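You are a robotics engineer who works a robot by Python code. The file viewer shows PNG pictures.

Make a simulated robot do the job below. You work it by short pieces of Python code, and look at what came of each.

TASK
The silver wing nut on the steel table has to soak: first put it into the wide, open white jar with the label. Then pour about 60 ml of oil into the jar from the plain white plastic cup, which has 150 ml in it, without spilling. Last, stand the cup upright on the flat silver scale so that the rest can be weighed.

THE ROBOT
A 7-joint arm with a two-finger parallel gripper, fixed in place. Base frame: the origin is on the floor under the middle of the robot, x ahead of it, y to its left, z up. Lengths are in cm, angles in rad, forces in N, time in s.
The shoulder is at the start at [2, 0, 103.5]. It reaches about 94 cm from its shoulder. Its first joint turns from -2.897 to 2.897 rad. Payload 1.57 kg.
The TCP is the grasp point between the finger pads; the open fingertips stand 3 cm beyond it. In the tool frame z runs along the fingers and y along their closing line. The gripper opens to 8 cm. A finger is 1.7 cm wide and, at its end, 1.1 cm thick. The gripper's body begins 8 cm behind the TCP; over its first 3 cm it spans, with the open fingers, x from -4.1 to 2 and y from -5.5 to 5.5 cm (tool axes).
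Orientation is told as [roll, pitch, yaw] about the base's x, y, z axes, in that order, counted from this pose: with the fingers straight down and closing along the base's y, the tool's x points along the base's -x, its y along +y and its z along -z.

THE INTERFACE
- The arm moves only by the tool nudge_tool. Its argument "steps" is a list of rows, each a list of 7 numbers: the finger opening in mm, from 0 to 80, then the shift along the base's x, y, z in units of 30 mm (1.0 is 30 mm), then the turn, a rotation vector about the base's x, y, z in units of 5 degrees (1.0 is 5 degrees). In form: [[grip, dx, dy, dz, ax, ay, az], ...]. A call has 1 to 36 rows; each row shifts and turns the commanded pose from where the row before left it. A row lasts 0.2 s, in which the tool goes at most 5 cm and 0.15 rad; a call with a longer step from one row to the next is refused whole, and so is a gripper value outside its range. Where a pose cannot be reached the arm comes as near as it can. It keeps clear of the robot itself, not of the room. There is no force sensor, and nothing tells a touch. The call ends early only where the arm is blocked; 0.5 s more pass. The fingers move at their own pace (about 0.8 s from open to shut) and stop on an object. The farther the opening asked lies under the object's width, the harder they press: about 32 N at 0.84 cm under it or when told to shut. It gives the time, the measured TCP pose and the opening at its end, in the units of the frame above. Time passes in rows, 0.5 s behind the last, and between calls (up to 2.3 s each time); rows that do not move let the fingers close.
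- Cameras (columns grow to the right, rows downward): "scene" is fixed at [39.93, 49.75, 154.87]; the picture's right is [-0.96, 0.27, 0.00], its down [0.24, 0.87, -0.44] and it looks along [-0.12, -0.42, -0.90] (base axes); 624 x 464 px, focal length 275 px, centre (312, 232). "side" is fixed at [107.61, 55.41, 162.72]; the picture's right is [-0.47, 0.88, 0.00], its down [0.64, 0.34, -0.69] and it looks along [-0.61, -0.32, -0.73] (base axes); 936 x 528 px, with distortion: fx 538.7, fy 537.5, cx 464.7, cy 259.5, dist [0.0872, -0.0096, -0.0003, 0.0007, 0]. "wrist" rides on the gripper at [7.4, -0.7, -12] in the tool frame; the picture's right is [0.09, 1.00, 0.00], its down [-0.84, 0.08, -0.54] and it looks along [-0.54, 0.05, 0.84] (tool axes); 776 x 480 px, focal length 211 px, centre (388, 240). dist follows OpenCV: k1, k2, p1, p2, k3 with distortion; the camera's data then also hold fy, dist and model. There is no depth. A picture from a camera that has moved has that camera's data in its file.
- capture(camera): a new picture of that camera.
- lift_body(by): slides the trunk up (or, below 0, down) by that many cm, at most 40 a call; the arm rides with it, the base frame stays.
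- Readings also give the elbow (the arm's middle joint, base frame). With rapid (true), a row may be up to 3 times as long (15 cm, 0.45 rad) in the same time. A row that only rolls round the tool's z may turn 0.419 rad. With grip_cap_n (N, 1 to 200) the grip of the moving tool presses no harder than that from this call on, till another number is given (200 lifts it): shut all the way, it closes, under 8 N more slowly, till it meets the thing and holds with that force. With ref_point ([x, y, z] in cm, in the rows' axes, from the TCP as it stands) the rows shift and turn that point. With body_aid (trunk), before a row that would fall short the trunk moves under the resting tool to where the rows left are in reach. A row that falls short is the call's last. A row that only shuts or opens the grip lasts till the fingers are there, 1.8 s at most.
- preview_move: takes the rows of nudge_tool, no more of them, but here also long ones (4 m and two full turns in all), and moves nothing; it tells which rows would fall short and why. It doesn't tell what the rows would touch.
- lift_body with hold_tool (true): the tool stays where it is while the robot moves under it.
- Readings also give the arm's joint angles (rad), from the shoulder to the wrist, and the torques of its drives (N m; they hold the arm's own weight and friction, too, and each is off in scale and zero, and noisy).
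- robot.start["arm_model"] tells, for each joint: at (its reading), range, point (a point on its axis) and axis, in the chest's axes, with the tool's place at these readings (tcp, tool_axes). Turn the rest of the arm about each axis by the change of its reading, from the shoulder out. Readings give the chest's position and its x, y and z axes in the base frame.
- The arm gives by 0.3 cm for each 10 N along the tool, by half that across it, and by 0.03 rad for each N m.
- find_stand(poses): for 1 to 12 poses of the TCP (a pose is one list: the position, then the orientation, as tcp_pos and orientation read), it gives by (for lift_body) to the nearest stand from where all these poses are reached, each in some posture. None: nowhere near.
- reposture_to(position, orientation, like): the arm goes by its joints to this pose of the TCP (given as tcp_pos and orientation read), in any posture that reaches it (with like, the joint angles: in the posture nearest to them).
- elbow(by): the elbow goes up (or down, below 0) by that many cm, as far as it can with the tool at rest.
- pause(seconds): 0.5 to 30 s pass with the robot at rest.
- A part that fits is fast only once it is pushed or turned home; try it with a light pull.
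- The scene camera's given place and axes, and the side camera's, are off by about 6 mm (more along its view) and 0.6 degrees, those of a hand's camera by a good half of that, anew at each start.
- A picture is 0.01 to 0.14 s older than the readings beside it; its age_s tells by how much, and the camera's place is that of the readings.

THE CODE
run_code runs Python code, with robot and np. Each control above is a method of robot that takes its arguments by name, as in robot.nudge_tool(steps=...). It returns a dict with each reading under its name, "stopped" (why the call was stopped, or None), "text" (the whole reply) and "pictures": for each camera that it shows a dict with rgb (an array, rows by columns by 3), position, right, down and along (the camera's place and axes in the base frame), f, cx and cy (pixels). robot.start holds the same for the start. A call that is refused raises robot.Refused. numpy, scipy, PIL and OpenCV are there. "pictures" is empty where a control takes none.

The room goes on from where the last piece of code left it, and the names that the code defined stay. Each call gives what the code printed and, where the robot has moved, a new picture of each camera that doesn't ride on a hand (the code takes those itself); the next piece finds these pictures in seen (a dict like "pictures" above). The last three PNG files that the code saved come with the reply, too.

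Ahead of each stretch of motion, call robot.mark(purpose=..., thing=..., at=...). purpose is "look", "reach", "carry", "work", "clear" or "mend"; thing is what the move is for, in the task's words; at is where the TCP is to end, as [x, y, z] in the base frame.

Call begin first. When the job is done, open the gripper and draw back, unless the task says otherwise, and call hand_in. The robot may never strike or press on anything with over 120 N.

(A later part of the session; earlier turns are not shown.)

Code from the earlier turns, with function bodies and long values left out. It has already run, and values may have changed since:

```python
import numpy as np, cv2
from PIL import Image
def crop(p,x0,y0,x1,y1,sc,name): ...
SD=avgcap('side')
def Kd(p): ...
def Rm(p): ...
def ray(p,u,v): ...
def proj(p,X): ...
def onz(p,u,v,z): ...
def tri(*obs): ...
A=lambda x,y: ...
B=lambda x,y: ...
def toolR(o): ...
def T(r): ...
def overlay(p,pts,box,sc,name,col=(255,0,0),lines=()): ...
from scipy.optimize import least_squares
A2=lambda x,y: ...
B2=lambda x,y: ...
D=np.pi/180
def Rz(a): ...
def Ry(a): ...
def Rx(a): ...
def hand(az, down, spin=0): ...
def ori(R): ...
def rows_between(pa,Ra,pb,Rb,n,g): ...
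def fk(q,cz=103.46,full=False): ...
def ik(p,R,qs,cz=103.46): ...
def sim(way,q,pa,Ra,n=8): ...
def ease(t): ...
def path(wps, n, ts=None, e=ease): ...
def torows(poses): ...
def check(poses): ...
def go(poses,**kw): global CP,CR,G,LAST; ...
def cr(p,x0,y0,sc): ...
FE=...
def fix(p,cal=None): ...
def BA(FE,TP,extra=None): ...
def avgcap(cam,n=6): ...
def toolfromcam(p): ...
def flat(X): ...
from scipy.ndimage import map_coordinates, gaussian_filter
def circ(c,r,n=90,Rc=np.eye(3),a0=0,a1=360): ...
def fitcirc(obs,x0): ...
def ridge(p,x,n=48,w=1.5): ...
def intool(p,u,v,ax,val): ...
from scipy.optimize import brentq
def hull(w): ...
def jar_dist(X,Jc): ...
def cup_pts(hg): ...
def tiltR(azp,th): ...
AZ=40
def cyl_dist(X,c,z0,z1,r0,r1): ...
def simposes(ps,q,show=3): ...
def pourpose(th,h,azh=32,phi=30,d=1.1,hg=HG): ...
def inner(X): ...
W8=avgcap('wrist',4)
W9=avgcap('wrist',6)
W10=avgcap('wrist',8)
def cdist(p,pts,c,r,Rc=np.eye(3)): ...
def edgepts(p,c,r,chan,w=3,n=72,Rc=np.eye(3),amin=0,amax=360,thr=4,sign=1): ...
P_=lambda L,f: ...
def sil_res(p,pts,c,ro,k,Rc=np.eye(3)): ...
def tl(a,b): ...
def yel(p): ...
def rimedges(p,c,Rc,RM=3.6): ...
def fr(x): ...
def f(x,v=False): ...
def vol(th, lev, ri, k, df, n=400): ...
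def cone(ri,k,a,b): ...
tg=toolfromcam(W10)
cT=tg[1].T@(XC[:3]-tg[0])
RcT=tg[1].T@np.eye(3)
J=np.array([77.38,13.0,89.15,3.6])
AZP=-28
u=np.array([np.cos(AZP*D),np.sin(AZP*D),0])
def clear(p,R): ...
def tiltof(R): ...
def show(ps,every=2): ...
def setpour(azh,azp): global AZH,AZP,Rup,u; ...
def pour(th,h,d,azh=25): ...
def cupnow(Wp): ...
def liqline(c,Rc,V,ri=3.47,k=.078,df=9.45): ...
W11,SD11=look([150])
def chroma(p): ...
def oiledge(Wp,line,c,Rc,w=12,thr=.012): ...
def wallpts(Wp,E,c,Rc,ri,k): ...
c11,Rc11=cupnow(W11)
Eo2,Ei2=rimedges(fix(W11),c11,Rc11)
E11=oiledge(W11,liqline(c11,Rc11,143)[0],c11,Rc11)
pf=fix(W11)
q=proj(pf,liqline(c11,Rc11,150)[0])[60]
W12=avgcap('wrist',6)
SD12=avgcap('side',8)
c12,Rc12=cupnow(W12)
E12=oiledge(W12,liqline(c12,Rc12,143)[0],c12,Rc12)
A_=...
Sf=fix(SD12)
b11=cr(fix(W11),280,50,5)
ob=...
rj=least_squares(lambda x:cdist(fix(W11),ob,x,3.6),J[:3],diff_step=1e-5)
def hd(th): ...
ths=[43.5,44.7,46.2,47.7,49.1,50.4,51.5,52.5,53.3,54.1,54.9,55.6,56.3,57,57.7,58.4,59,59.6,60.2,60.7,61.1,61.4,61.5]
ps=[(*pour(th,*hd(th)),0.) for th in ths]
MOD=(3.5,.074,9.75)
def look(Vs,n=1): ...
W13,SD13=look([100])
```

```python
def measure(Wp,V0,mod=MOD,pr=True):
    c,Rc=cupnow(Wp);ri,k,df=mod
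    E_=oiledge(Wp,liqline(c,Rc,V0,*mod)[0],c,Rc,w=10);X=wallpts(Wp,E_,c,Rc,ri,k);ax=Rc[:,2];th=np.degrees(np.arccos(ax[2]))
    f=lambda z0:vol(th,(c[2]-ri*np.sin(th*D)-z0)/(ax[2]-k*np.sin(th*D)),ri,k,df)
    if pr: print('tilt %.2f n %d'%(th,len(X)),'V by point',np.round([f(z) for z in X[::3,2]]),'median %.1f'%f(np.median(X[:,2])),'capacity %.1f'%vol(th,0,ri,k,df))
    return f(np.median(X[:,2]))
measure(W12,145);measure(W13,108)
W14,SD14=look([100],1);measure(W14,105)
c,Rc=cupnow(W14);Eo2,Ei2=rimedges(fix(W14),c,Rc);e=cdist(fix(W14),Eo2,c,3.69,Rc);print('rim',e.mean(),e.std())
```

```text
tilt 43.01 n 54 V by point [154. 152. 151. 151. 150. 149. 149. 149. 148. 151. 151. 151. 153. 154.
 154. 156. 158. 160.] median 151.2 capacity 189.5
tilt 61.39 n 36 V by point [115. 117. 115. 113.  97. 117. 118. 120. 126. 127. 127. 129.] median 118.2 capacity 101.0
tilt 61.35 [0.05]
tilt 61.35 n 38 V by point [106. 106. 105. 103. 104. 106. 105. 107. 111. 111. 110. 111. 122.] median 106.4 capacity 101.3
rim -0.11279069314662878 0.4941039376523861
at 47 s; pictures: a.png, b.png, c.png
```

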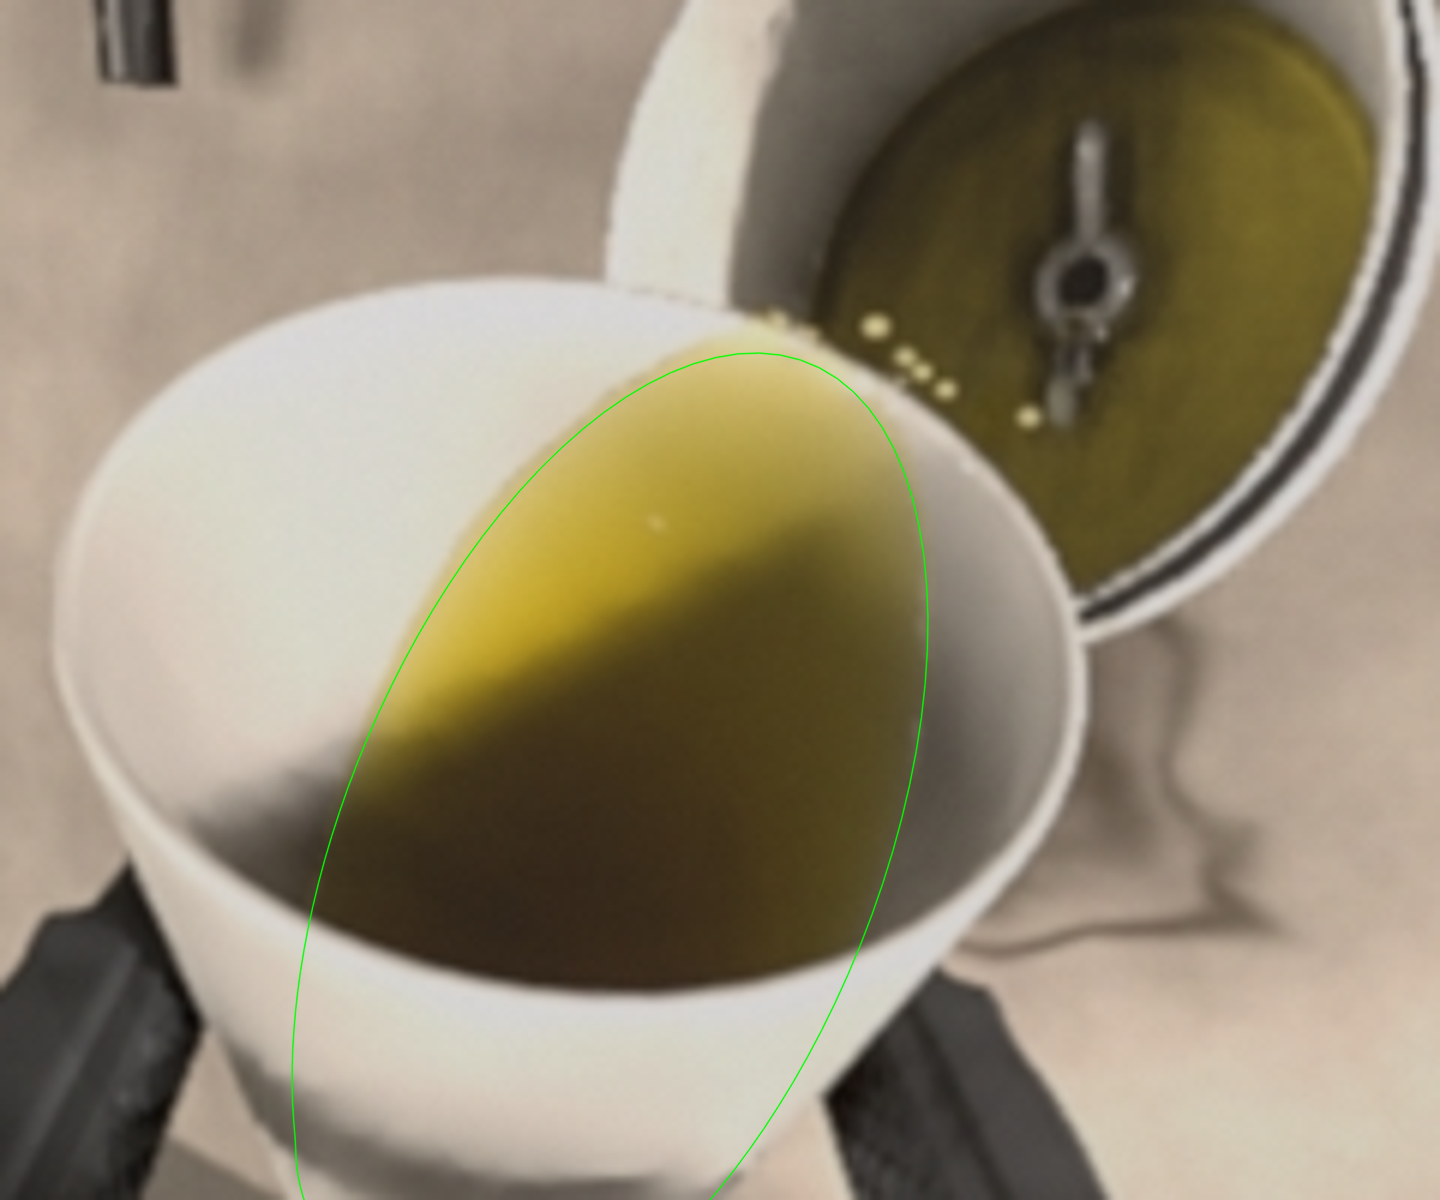

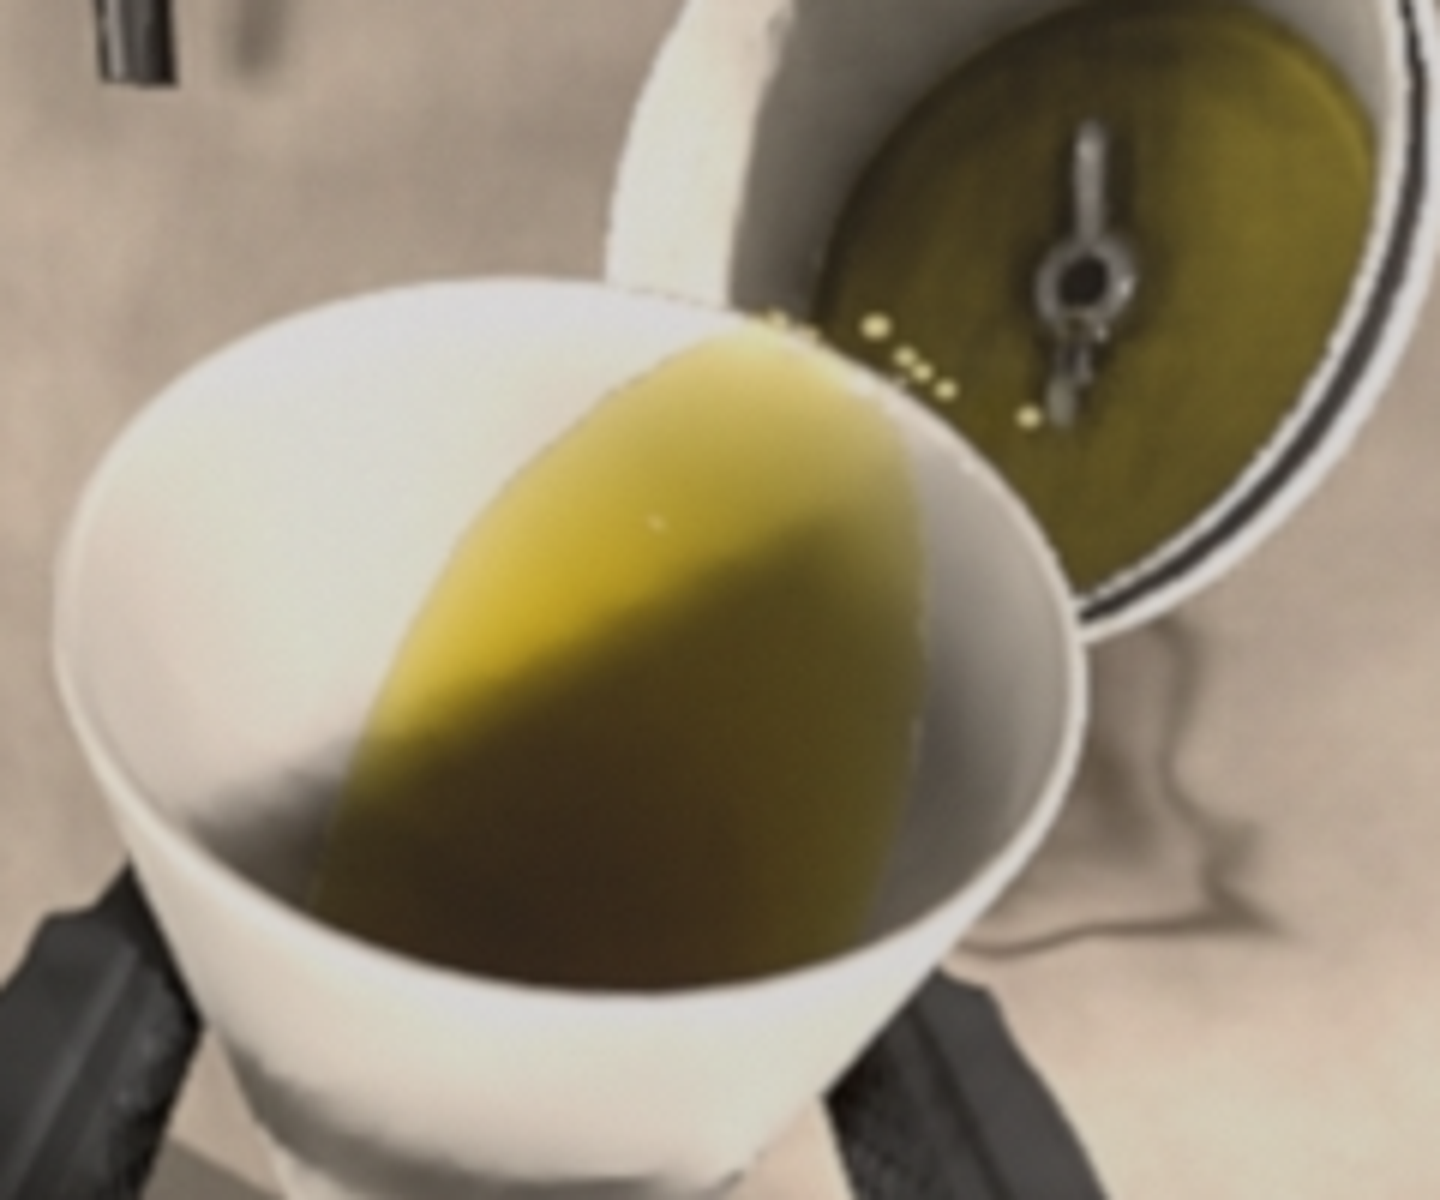

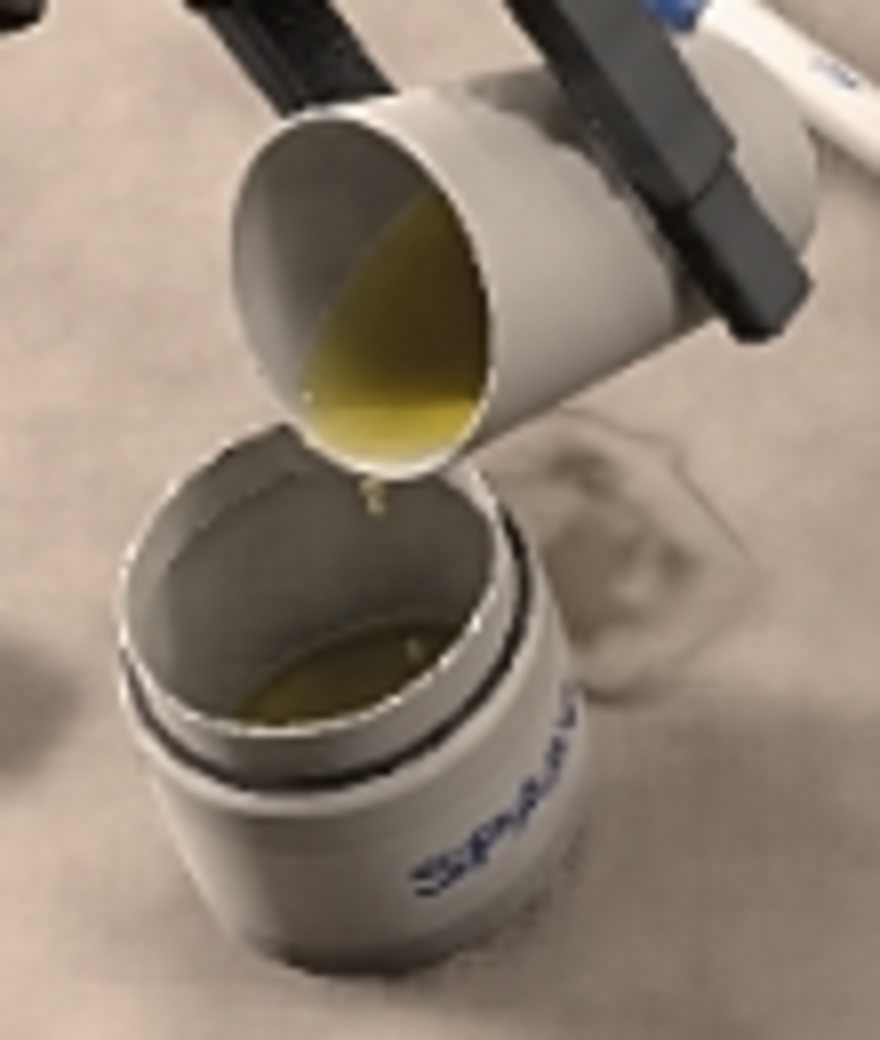

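```python
W15=avgcap('wrist',3);measure(W15,103)
c10,Rc10=cupnow(W10);E_=oiledge(W10,circ(c10-[0,0,4.2],3.19,121),c10,Rc10,w=8);X=wallpts(W10,E_,c10,Rc10,3.5,.074);print('upright depth by chroma',np.round(c10[2]-X[::4,2],2))
print(W10['rgb'][174:200,385].T)
crop(W11,420,100,530,200,11,'a.png');crop(W15,420,55,550,175,10,'b.png')
```

```text
tilt 61.32 n 41 V by point [102. 104. 102. 101. 101.  99. 105. 103. 104. 105. 105. 107. 109. 122.] median 103.5 capacity 101.4
upright depth by chroma [4.14 4.12 4.13 4.1  4.11 4.11 4.1  4.07 4.04 4.04 4.19 4.15 4.23 4.23]
[[134 134 134 133 133 133 122 101  91  96 101 103 104 105 105 106 106 107
  106 106 105 105 104 103 102 100]
 [125 125 125 125 125 125 117  99  91  95  98  98  98  97  96  95  94  94
   92  91  90  89  87  86  84  82]
 [114 113 113 112 113 113 104  84  74  75  74  72  69  66  62  60  57  55
   52  50  47  46  44  42  41  40]]
at 50 s; pictures: a.png, b.png
```

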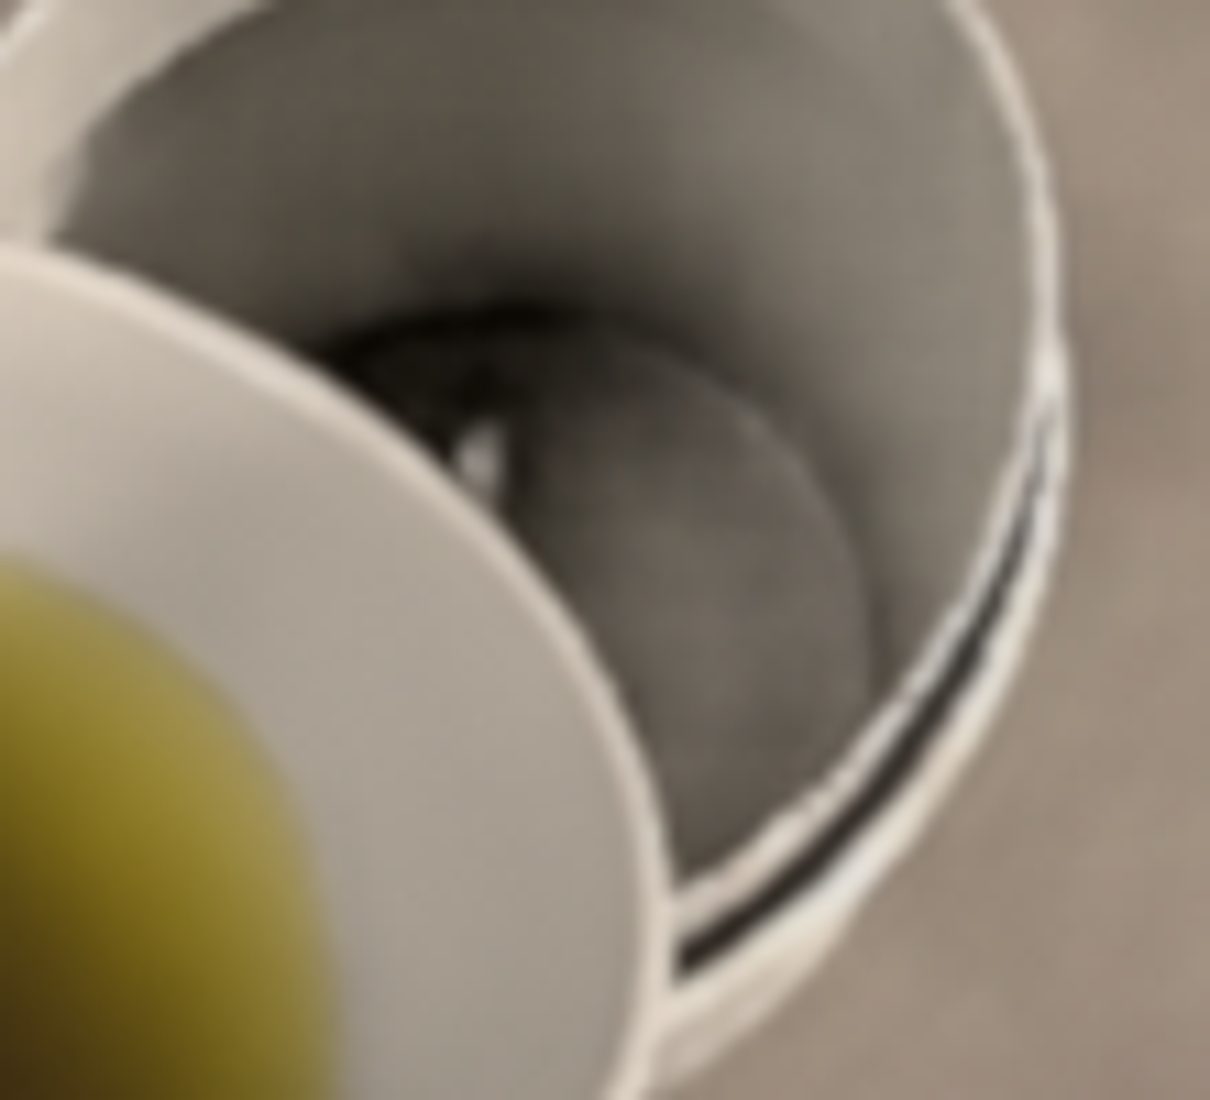

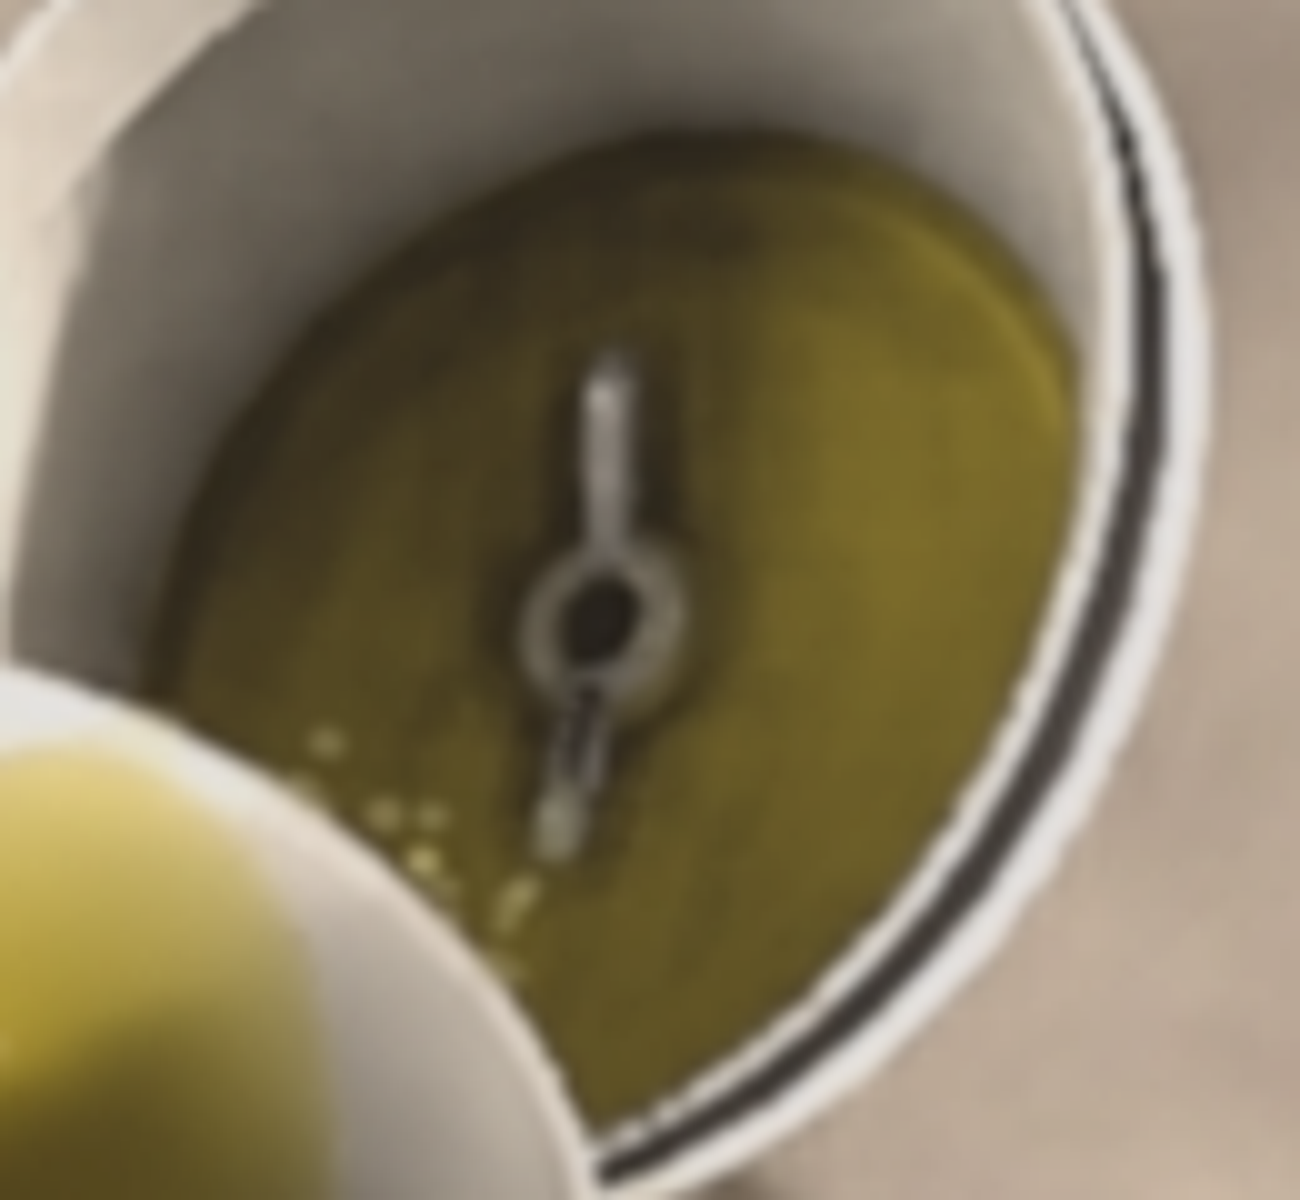

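```python
robot.mark(purpose='work',thing='oil from the plain white plastic cup into the jar',at=list(map(float,pour(63.9,*hd(63.9))[0])))
r=go([(*pour(th,*hd(th)),0.) for th in(62.1,62.9,63.5,63.9)])
for i in range(4):
    r=robot.pause(seconds=0.8)
    Wx=avgcap('wrist',1);V=measure(Wx,95);print(r['clock'])
    if V<94.5: break
crop(Wx,300,50,560,270,5,'w.png')
ths=[62.8,60.5,57.5,54.2,51,48,45.5,43.8,43]
r=go([(*pour(th,*hd(th)),0.) for th in ths])
W16=avgcap('wrist',4);SD16=avgcap('side',3);measure(W16,90)
c,Rc=cupnow(W16)
overlay(fix(W16),[],(280,50,540,280),5,'a.png',lines=[liqline(c,Rc,V,*MOD)[0] for V in(80,90,100)])
crop(SD16,270,270,400,425,7,'c.png')
```

```text
t 51.1 stopped None tcp [69.86 14.2  92.8 ] err [-0.06 -0.01 -0.08] [-0.19  0.08 -0.11] w 6.62 
 q [-0.152, 1.075, -0.295, 0.784, 0.817, 1.377, 2.848] chest [-0.1, 0.07, 103.74] tau [-0.54, -24.87, 0.64, -7.02, 0.73, 0.14, -0.09]
tilt 63.91 n 39 V by point [ 96.  92.  94.  93.  78.  89.  95.  94.  93.  96.  98.  99. 122.] median 93.7 capacity 86.4
52.0
t 54.9 stopped None tcp [69.63 14.29 92.36] err [-0.05  0.04 -0.08] [-0.04 -0.    0.02] w 6.62 
 q [-0.215, 0.833, -0.255, 1.281, 0.902, 0.859, 2.463] chest [-0.1, 0.07, 103.74] tau [-0.89, -22.0, -0.2, -6.85, 0.48, -0.02, -0.12]
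tilt 42.84 n 47 V by point [ 97.  97.  95.  95.  96.  95.  97.  97.  98.  96.  96.  97.  97.  99.
 102. 105.] median 96.9 capacity 190.1
at 55 s; pictures: scene, side, w.png, a.png, c.png
```

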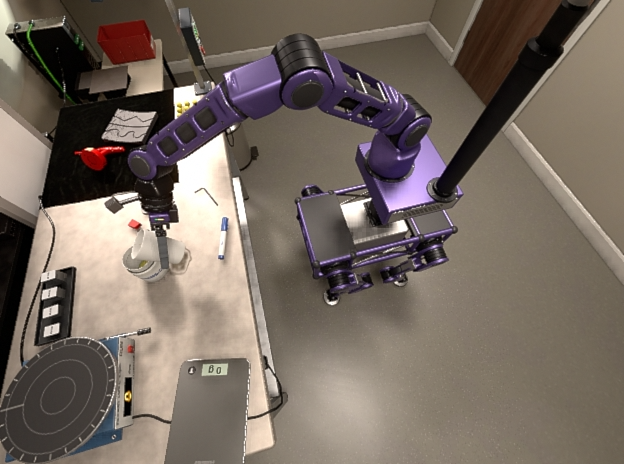

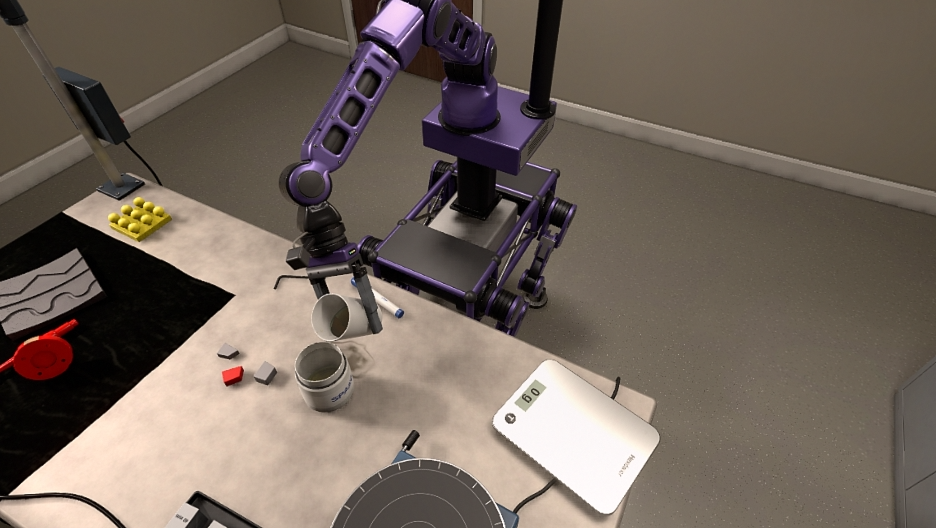

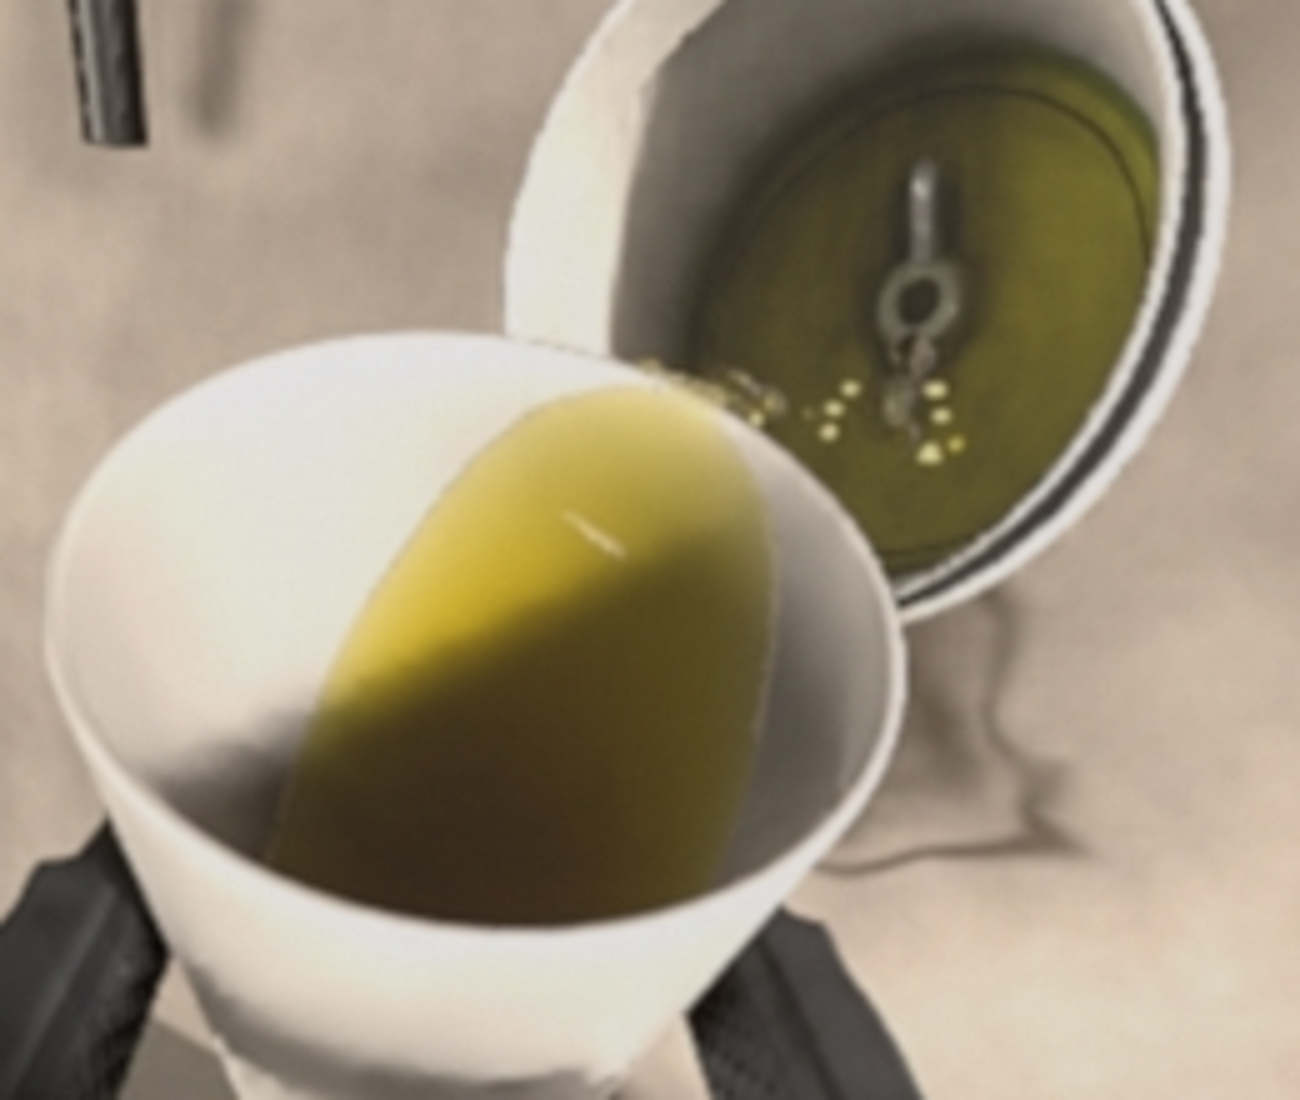

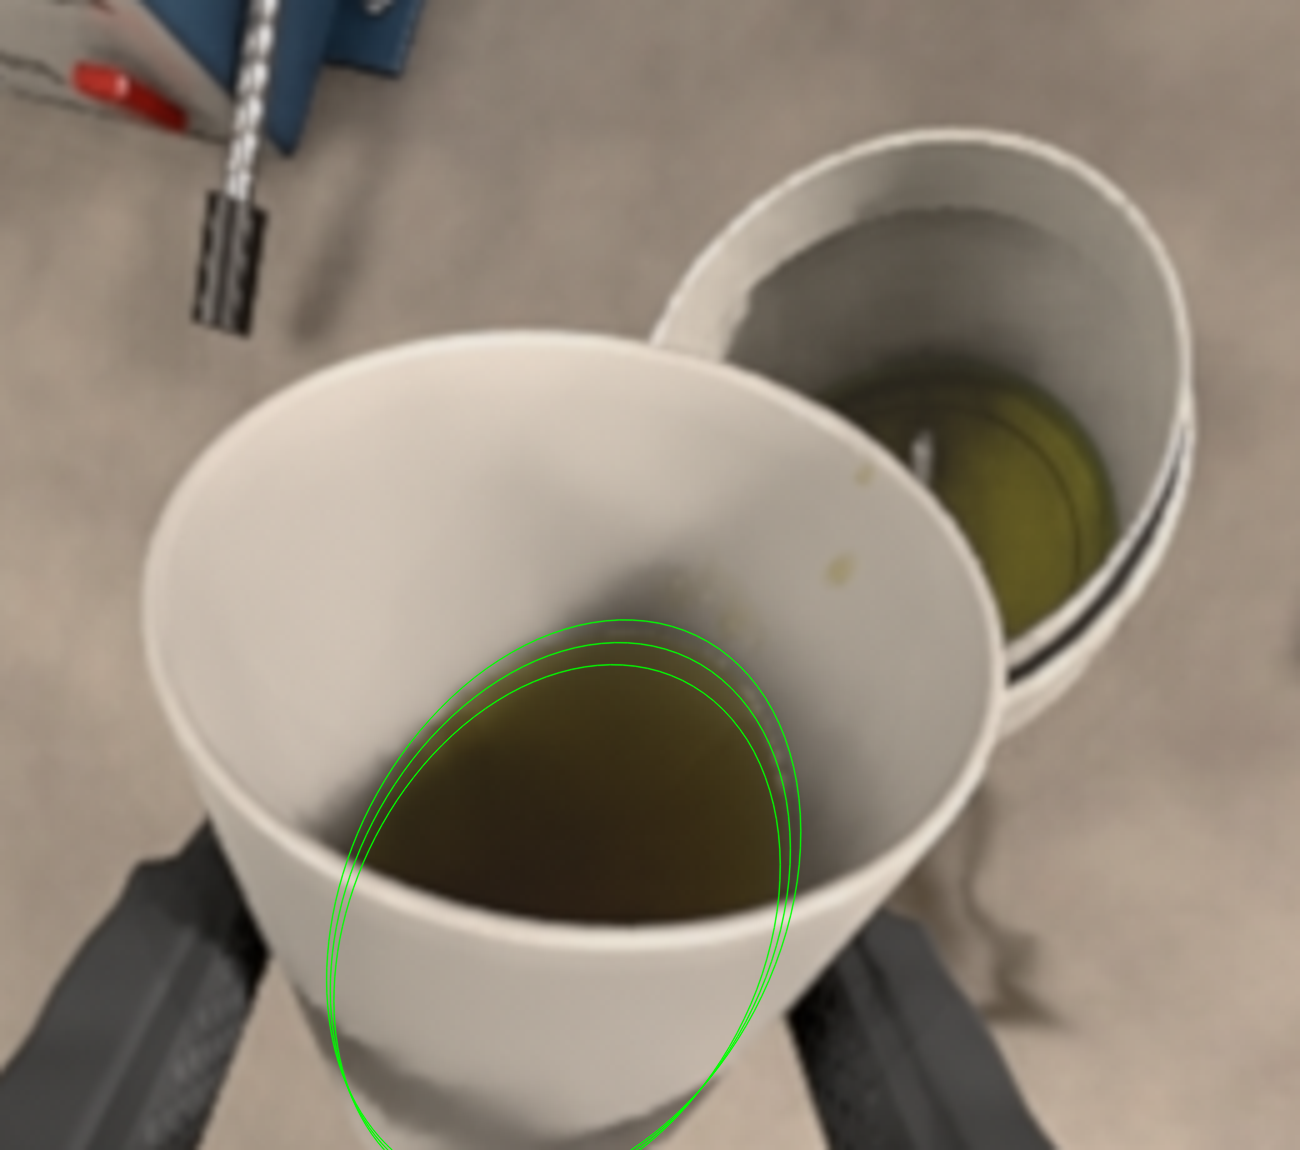

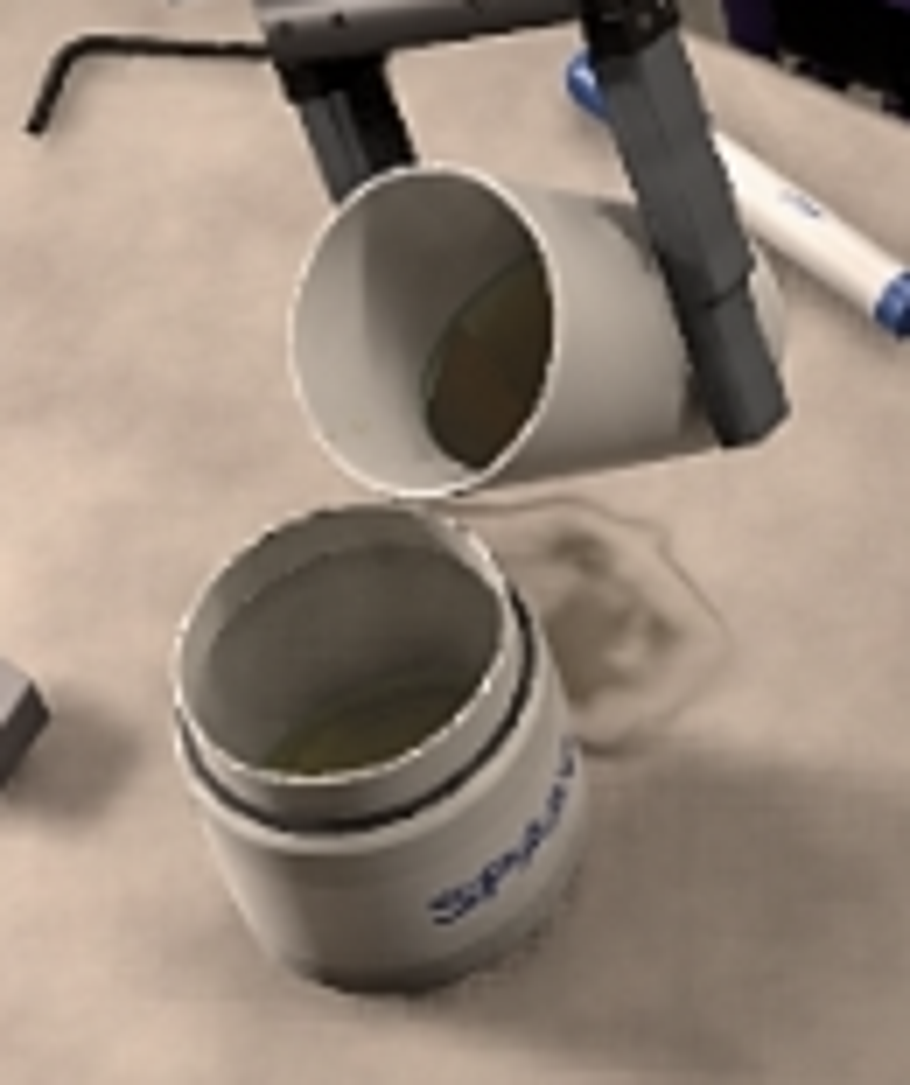

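```python
W17=avgcap('wrist',6)
dfU=brentq(lambda d:cone(3.5,.074,4.12,d)-150,6,14);print('floor from upright picture',dfU)
measure(W17,95);measure(W17,88,(3.5,.074,dfU))
a9=cr(W9,240,0,4);a8r=cr(W8,200,20,4)
for n,o8,o9 in[('T',(565,275),(363,353)),('d1',(498,277),(275,353)),('d2',(343,311),(78,396)),('d3',(368,348),(110,444)),('d4',(523,307),(310,394))]:
    obs=[(fix(p),uu,vv) for p,uu,vv in FE[n]+[a8r(*o8),a9(*o9)]];print(n,np.round(tri(*obs)[0],2),tri(*obs)[1])
Sf=fix(SD);B2f=cr(Sf,470,340,5);cs=np.array([onz(*B2f(*c),81.75) for c in[(390,70),(85,410),(700,900),(975,465)]]);print(np.round(cs,1),cs.mean(0))
SCL=cs.mean(0)
Rs=Rz(58-AZ)@tg[1];baseT=cT-RcT[:,2]*10.09
pS=np.array([SCL[0],SCL[1],81.65])-Rs@baseT;print(pS)
wp=[(*pour(30,6.5,3.8,33),0),(*pour(14,8,7.2,41),0),((64,24,93.3),tiltR(AZP,3)@Rz(6)@tg[1],0),((63.8,38,92.5),Rz(12)@tg[1],0),(pS+[-.1,-2,4],Rz(17)@tg[1],0),(pS+[0,0,1.8],Rs,0)]
for w_ in wp: print(np.round(w_[0],1))
ps=path(wp,36,ts=[0,.13,.3,.52,.72,.92,1]);show(ps);check(ps)
crop(W17,280,50,540,280,5,'a.png')
```

```text
floor from upright picture 9.421235255973022
tilt 42.87 n 47 V by point [ 98.  99.  87. 100.  93. 101. 101. 102. 102. 101. 101. 102. 102. 102.
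 102. 104.] median 101.4 capacity 190.0
tilt 42.87 n 47 V by point [90. 91. 78. 92. 84. 93. 93. 94. 94. 94. 93. 94. 94. 94. 94. 96.] median 93.4 capacity 182.0
T [68.31 42.58 81.78] [0.02, 0.08, 0.18, 0.06, 0.13]
d1 [65.26 42.13 82.56] [0.26, 0.54, 0.23, 0.38, 0.36]
d2 [59.55 43.52 82.47] [0.26, 0.5, 0.4, 0.38, 0.27]
d3 [60.46 45.53 80.72] [0.12, 0.73, 0.52, 0.44, 0.43]
d4 [66.58 44.05 80.94] [0.27, 0.89, 0.79, 0.61, 0.62]
[[54.  43.3 81.8]
 [70.6 39.6 81.8]
 [75.2 61.1 81.8]
 [58.7 64.7 81.8]] [64.6186227  52.17590775 81.75      ]
[64.42140625 51.94155779 86.47427151]
[67.6 14.6 93. ]
[65.2 15.  93. ]
[64.  24.  93.3]
[63.8 38.  92.5]
[64.3 49.9 90.5]
[64.4 51.9 88.3]
0 [69.7 14.3 92.5] tilt 42.8 jar 1.1 zmin 86.7 [-0.21  0.83 -0.25  1.28  0.91  0.86  2.46] dq 0.01 e 0.00
2 [69.4 14.3 92.6] tilt 41.3 jar 1.2 zmin 86.8 [-0.2   0.81 -0.23  1.32  0.93  0.83  2.4 ] dq 0.03 e 0.00
4 [68.9 14.4 92.7] tilt 38.3 jar 1.4 zmin 87.0 [-0.18  0.78 -0.19  1.38  0.97  0.77  2.3 ] dq 0.06 e 0.00
6 [68.2 14.5 92.9] tilt 34.0 jar 1.7 zmin 87.1 [-0.14  0.74 -0.13  1.47  1.05  0.7   2.12] dq 0.09 e 0.00
8 [67.4 14.6 93. ] tilt 28.5 jar 2.3 zmin 87.2 [-0.07  0.71 -0.04  1.56  1.17  0.63  1.88] dq 0.13 e 0.00
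10 [66.3 14.7 93. ] tilt 22.2 jar 3.1 zmin 87.3 [0.   0.68 0.06 1.66 1.34 0.57 1.58] dq 0.16 e 0.00
12 [65.3 14.9 93. ] tilt 15.1 jar 3.9 zmin 87.5 [0.07 0.67 0.13 1.75 1.57 0.56 1.22] dq 0.18 e 0.00
14 [64.7 16.5 93. ] tilt 10.5 jar 4.8 zmin 87.7 [0.06 0.66 0.15 1.79 1.72 0.56 1.  ] dq 0.10 e 0.00
16 [64.2 20.6 93.2] tilt 6.2 jar 7.0 zmin 88.1 [0.   0.67 0.17 1.81 1.91 0.55 0.79] dq 0.10 e 0.00
18 [64.  25.3 93.3] tilt 2.6 jar 10.3 zmin 88.3 [-0.09  0.69  0.17  1.8   2.06  0.54  0.63] dq 0.06 e 0.00
20 [63.8 31.4 93. ] tilt 1.4 jar 14.0 zmin 88.1 [-0.19  0.73  0.18  1.73  2.14  0.5   0.58] dq 0.05 e 0.00
22 [63.8 37.4 92.6] tilt 0.1 jar 16.8 zmin 87.7 [-0.28  0.8   0.19  1.63  2.19  0.45  0.54] dq 0.05 e 0.00
24 [63.9 42.5 92. ] tilt 0.0 jar 19.8 zmin 87.2 [-0.34  0.86  0.22  1.51  2.18  0.39  0.56] dq 0.06 e 0.00
26 [64.1 46.8 91.4] tilt 0.0 jar 22.1 zmin 86.5 [-0.38  0.94  0.26  1.39  2.12  0.32  0.61] dq 0.06 e 0.00
28 [64.3 49.6 90.6] tilt 0.0 jar 23.5 zmin 85.8 [-0.39  1.    0.3   1.3   2.03  0.28  0.67] dq 0.04 e 0.00
30 [64.4 50.9 89.7] tilt 0.0 jar 24.2 zmin 84.9 [-0.41  1.04  0.31  1.24  1.99  0.26  0.69] dq 0.02 e 0.00
32 [64.4 51.6 88.8] tilt 0.0 jar 24.5 zmin 84.0 [-0.42  1.07  0.32  1.21  1.98  0.26  0.69] dq 0.01 e 0.00
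34 [64.4 51.9 88.3] tilt 0.0 jar 24.6 zmin 83.5 [-0.42  1.09  0.32  1.2   1.98  0.26  0.69] dq 0.01 e 0.00
35 [64.4 51.9 88.3] tilt 0.0 jar 24.6 zmin 83.4 [-0.42  1.09  0.32  1.2   1.98  0.26  0.69] dq 0.00 e 0.00
max step cm 3.18 rad 0.071 every row is in reach
at 55 s; pictures: scene, side, a.png
```

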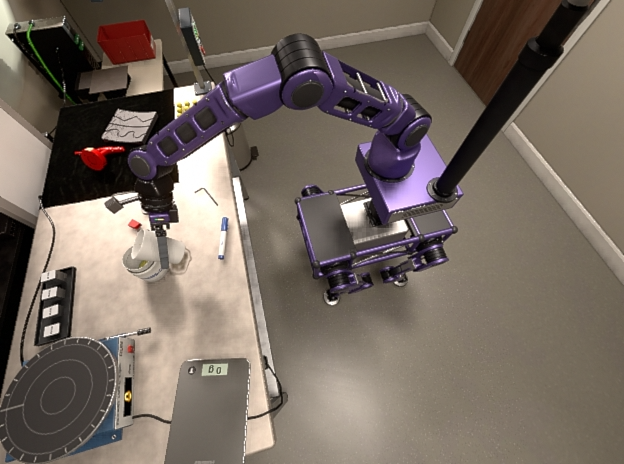

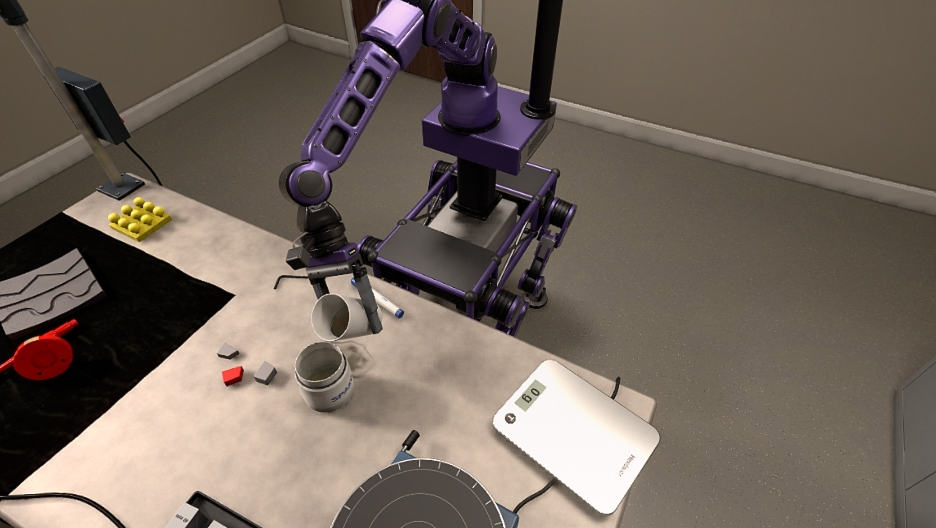

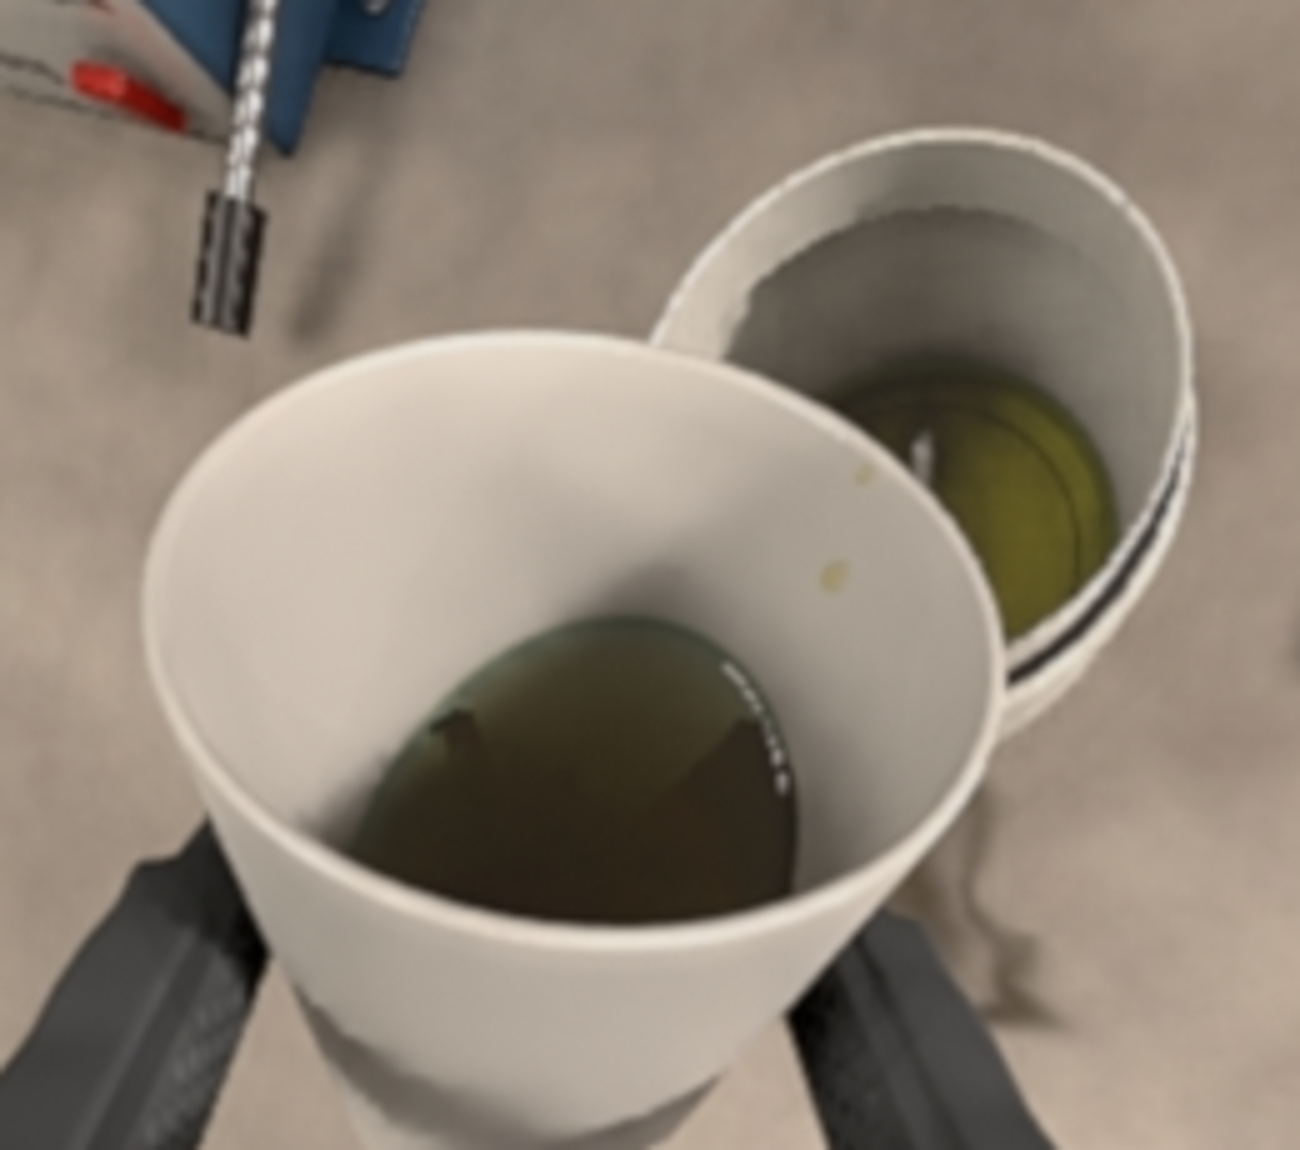

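```python
Rs=Rz(62-AZ)@tg[1];pS=np.array([SCL[0],SCL[1],81.7])-Rs@baseT
wp=[(*pour(30,6.5,3.8,33),0),(*pour(14,8,7.2,41),0),((64,23.5,93.3),tiltR(AZP,3)@Rz(7)@tg[1],0),((63.8,38,92.5),Rz(15)@tg[1],0),(pS+[-.1,-2,4],Rz(21)@tg[1],0),(pS+[0,0,1.6],Rs,0)]
ps=path(wp,36,ts=[0,.12,.28,.49,.71,.92,1]);check(ps)
robot.mark(purpose='carry',thing='plain white plastic cup',at=list(map(float,pS)))
r=go(ps)
W18=avgcap('wrist',5);SD18=avgcap('side');SC18=avgcap('scene')
Image.fromarray(W18['rgb']).resize((1552,960),Image.BICUBIC).save('w.png')
c,Rc=cupnow(W18)
overlay(fix(SD18),[],(480,340,670,520),6,'a.png',lines=[circ(c,3.6,Rc=Rc),circ(c-Rc[:,2]*10.09,2.85,Rc=Rc)])
crop(SD18,260,280,420,430,7,'b.png')
```

```text
max step cm 3.04 rad 0.072 every row is in reach
t 63.1 stopped None tcp [64.35 51.92 88.13] err [-0.09 -0.01  0.01] [-0.02  0.26  0.15] w 6.62 
 q [-0.375, 1.112, 0.375, 1.161, 1.655, 0.283, 0.925] chest [-0.04, -0.08, 103.35] tau [-0.62, -24.3, 4.82, -6.97, 0.34, 0.69, -0.15]
at 63 s; pictures: scene, side, w.png, a.png, b.png
```

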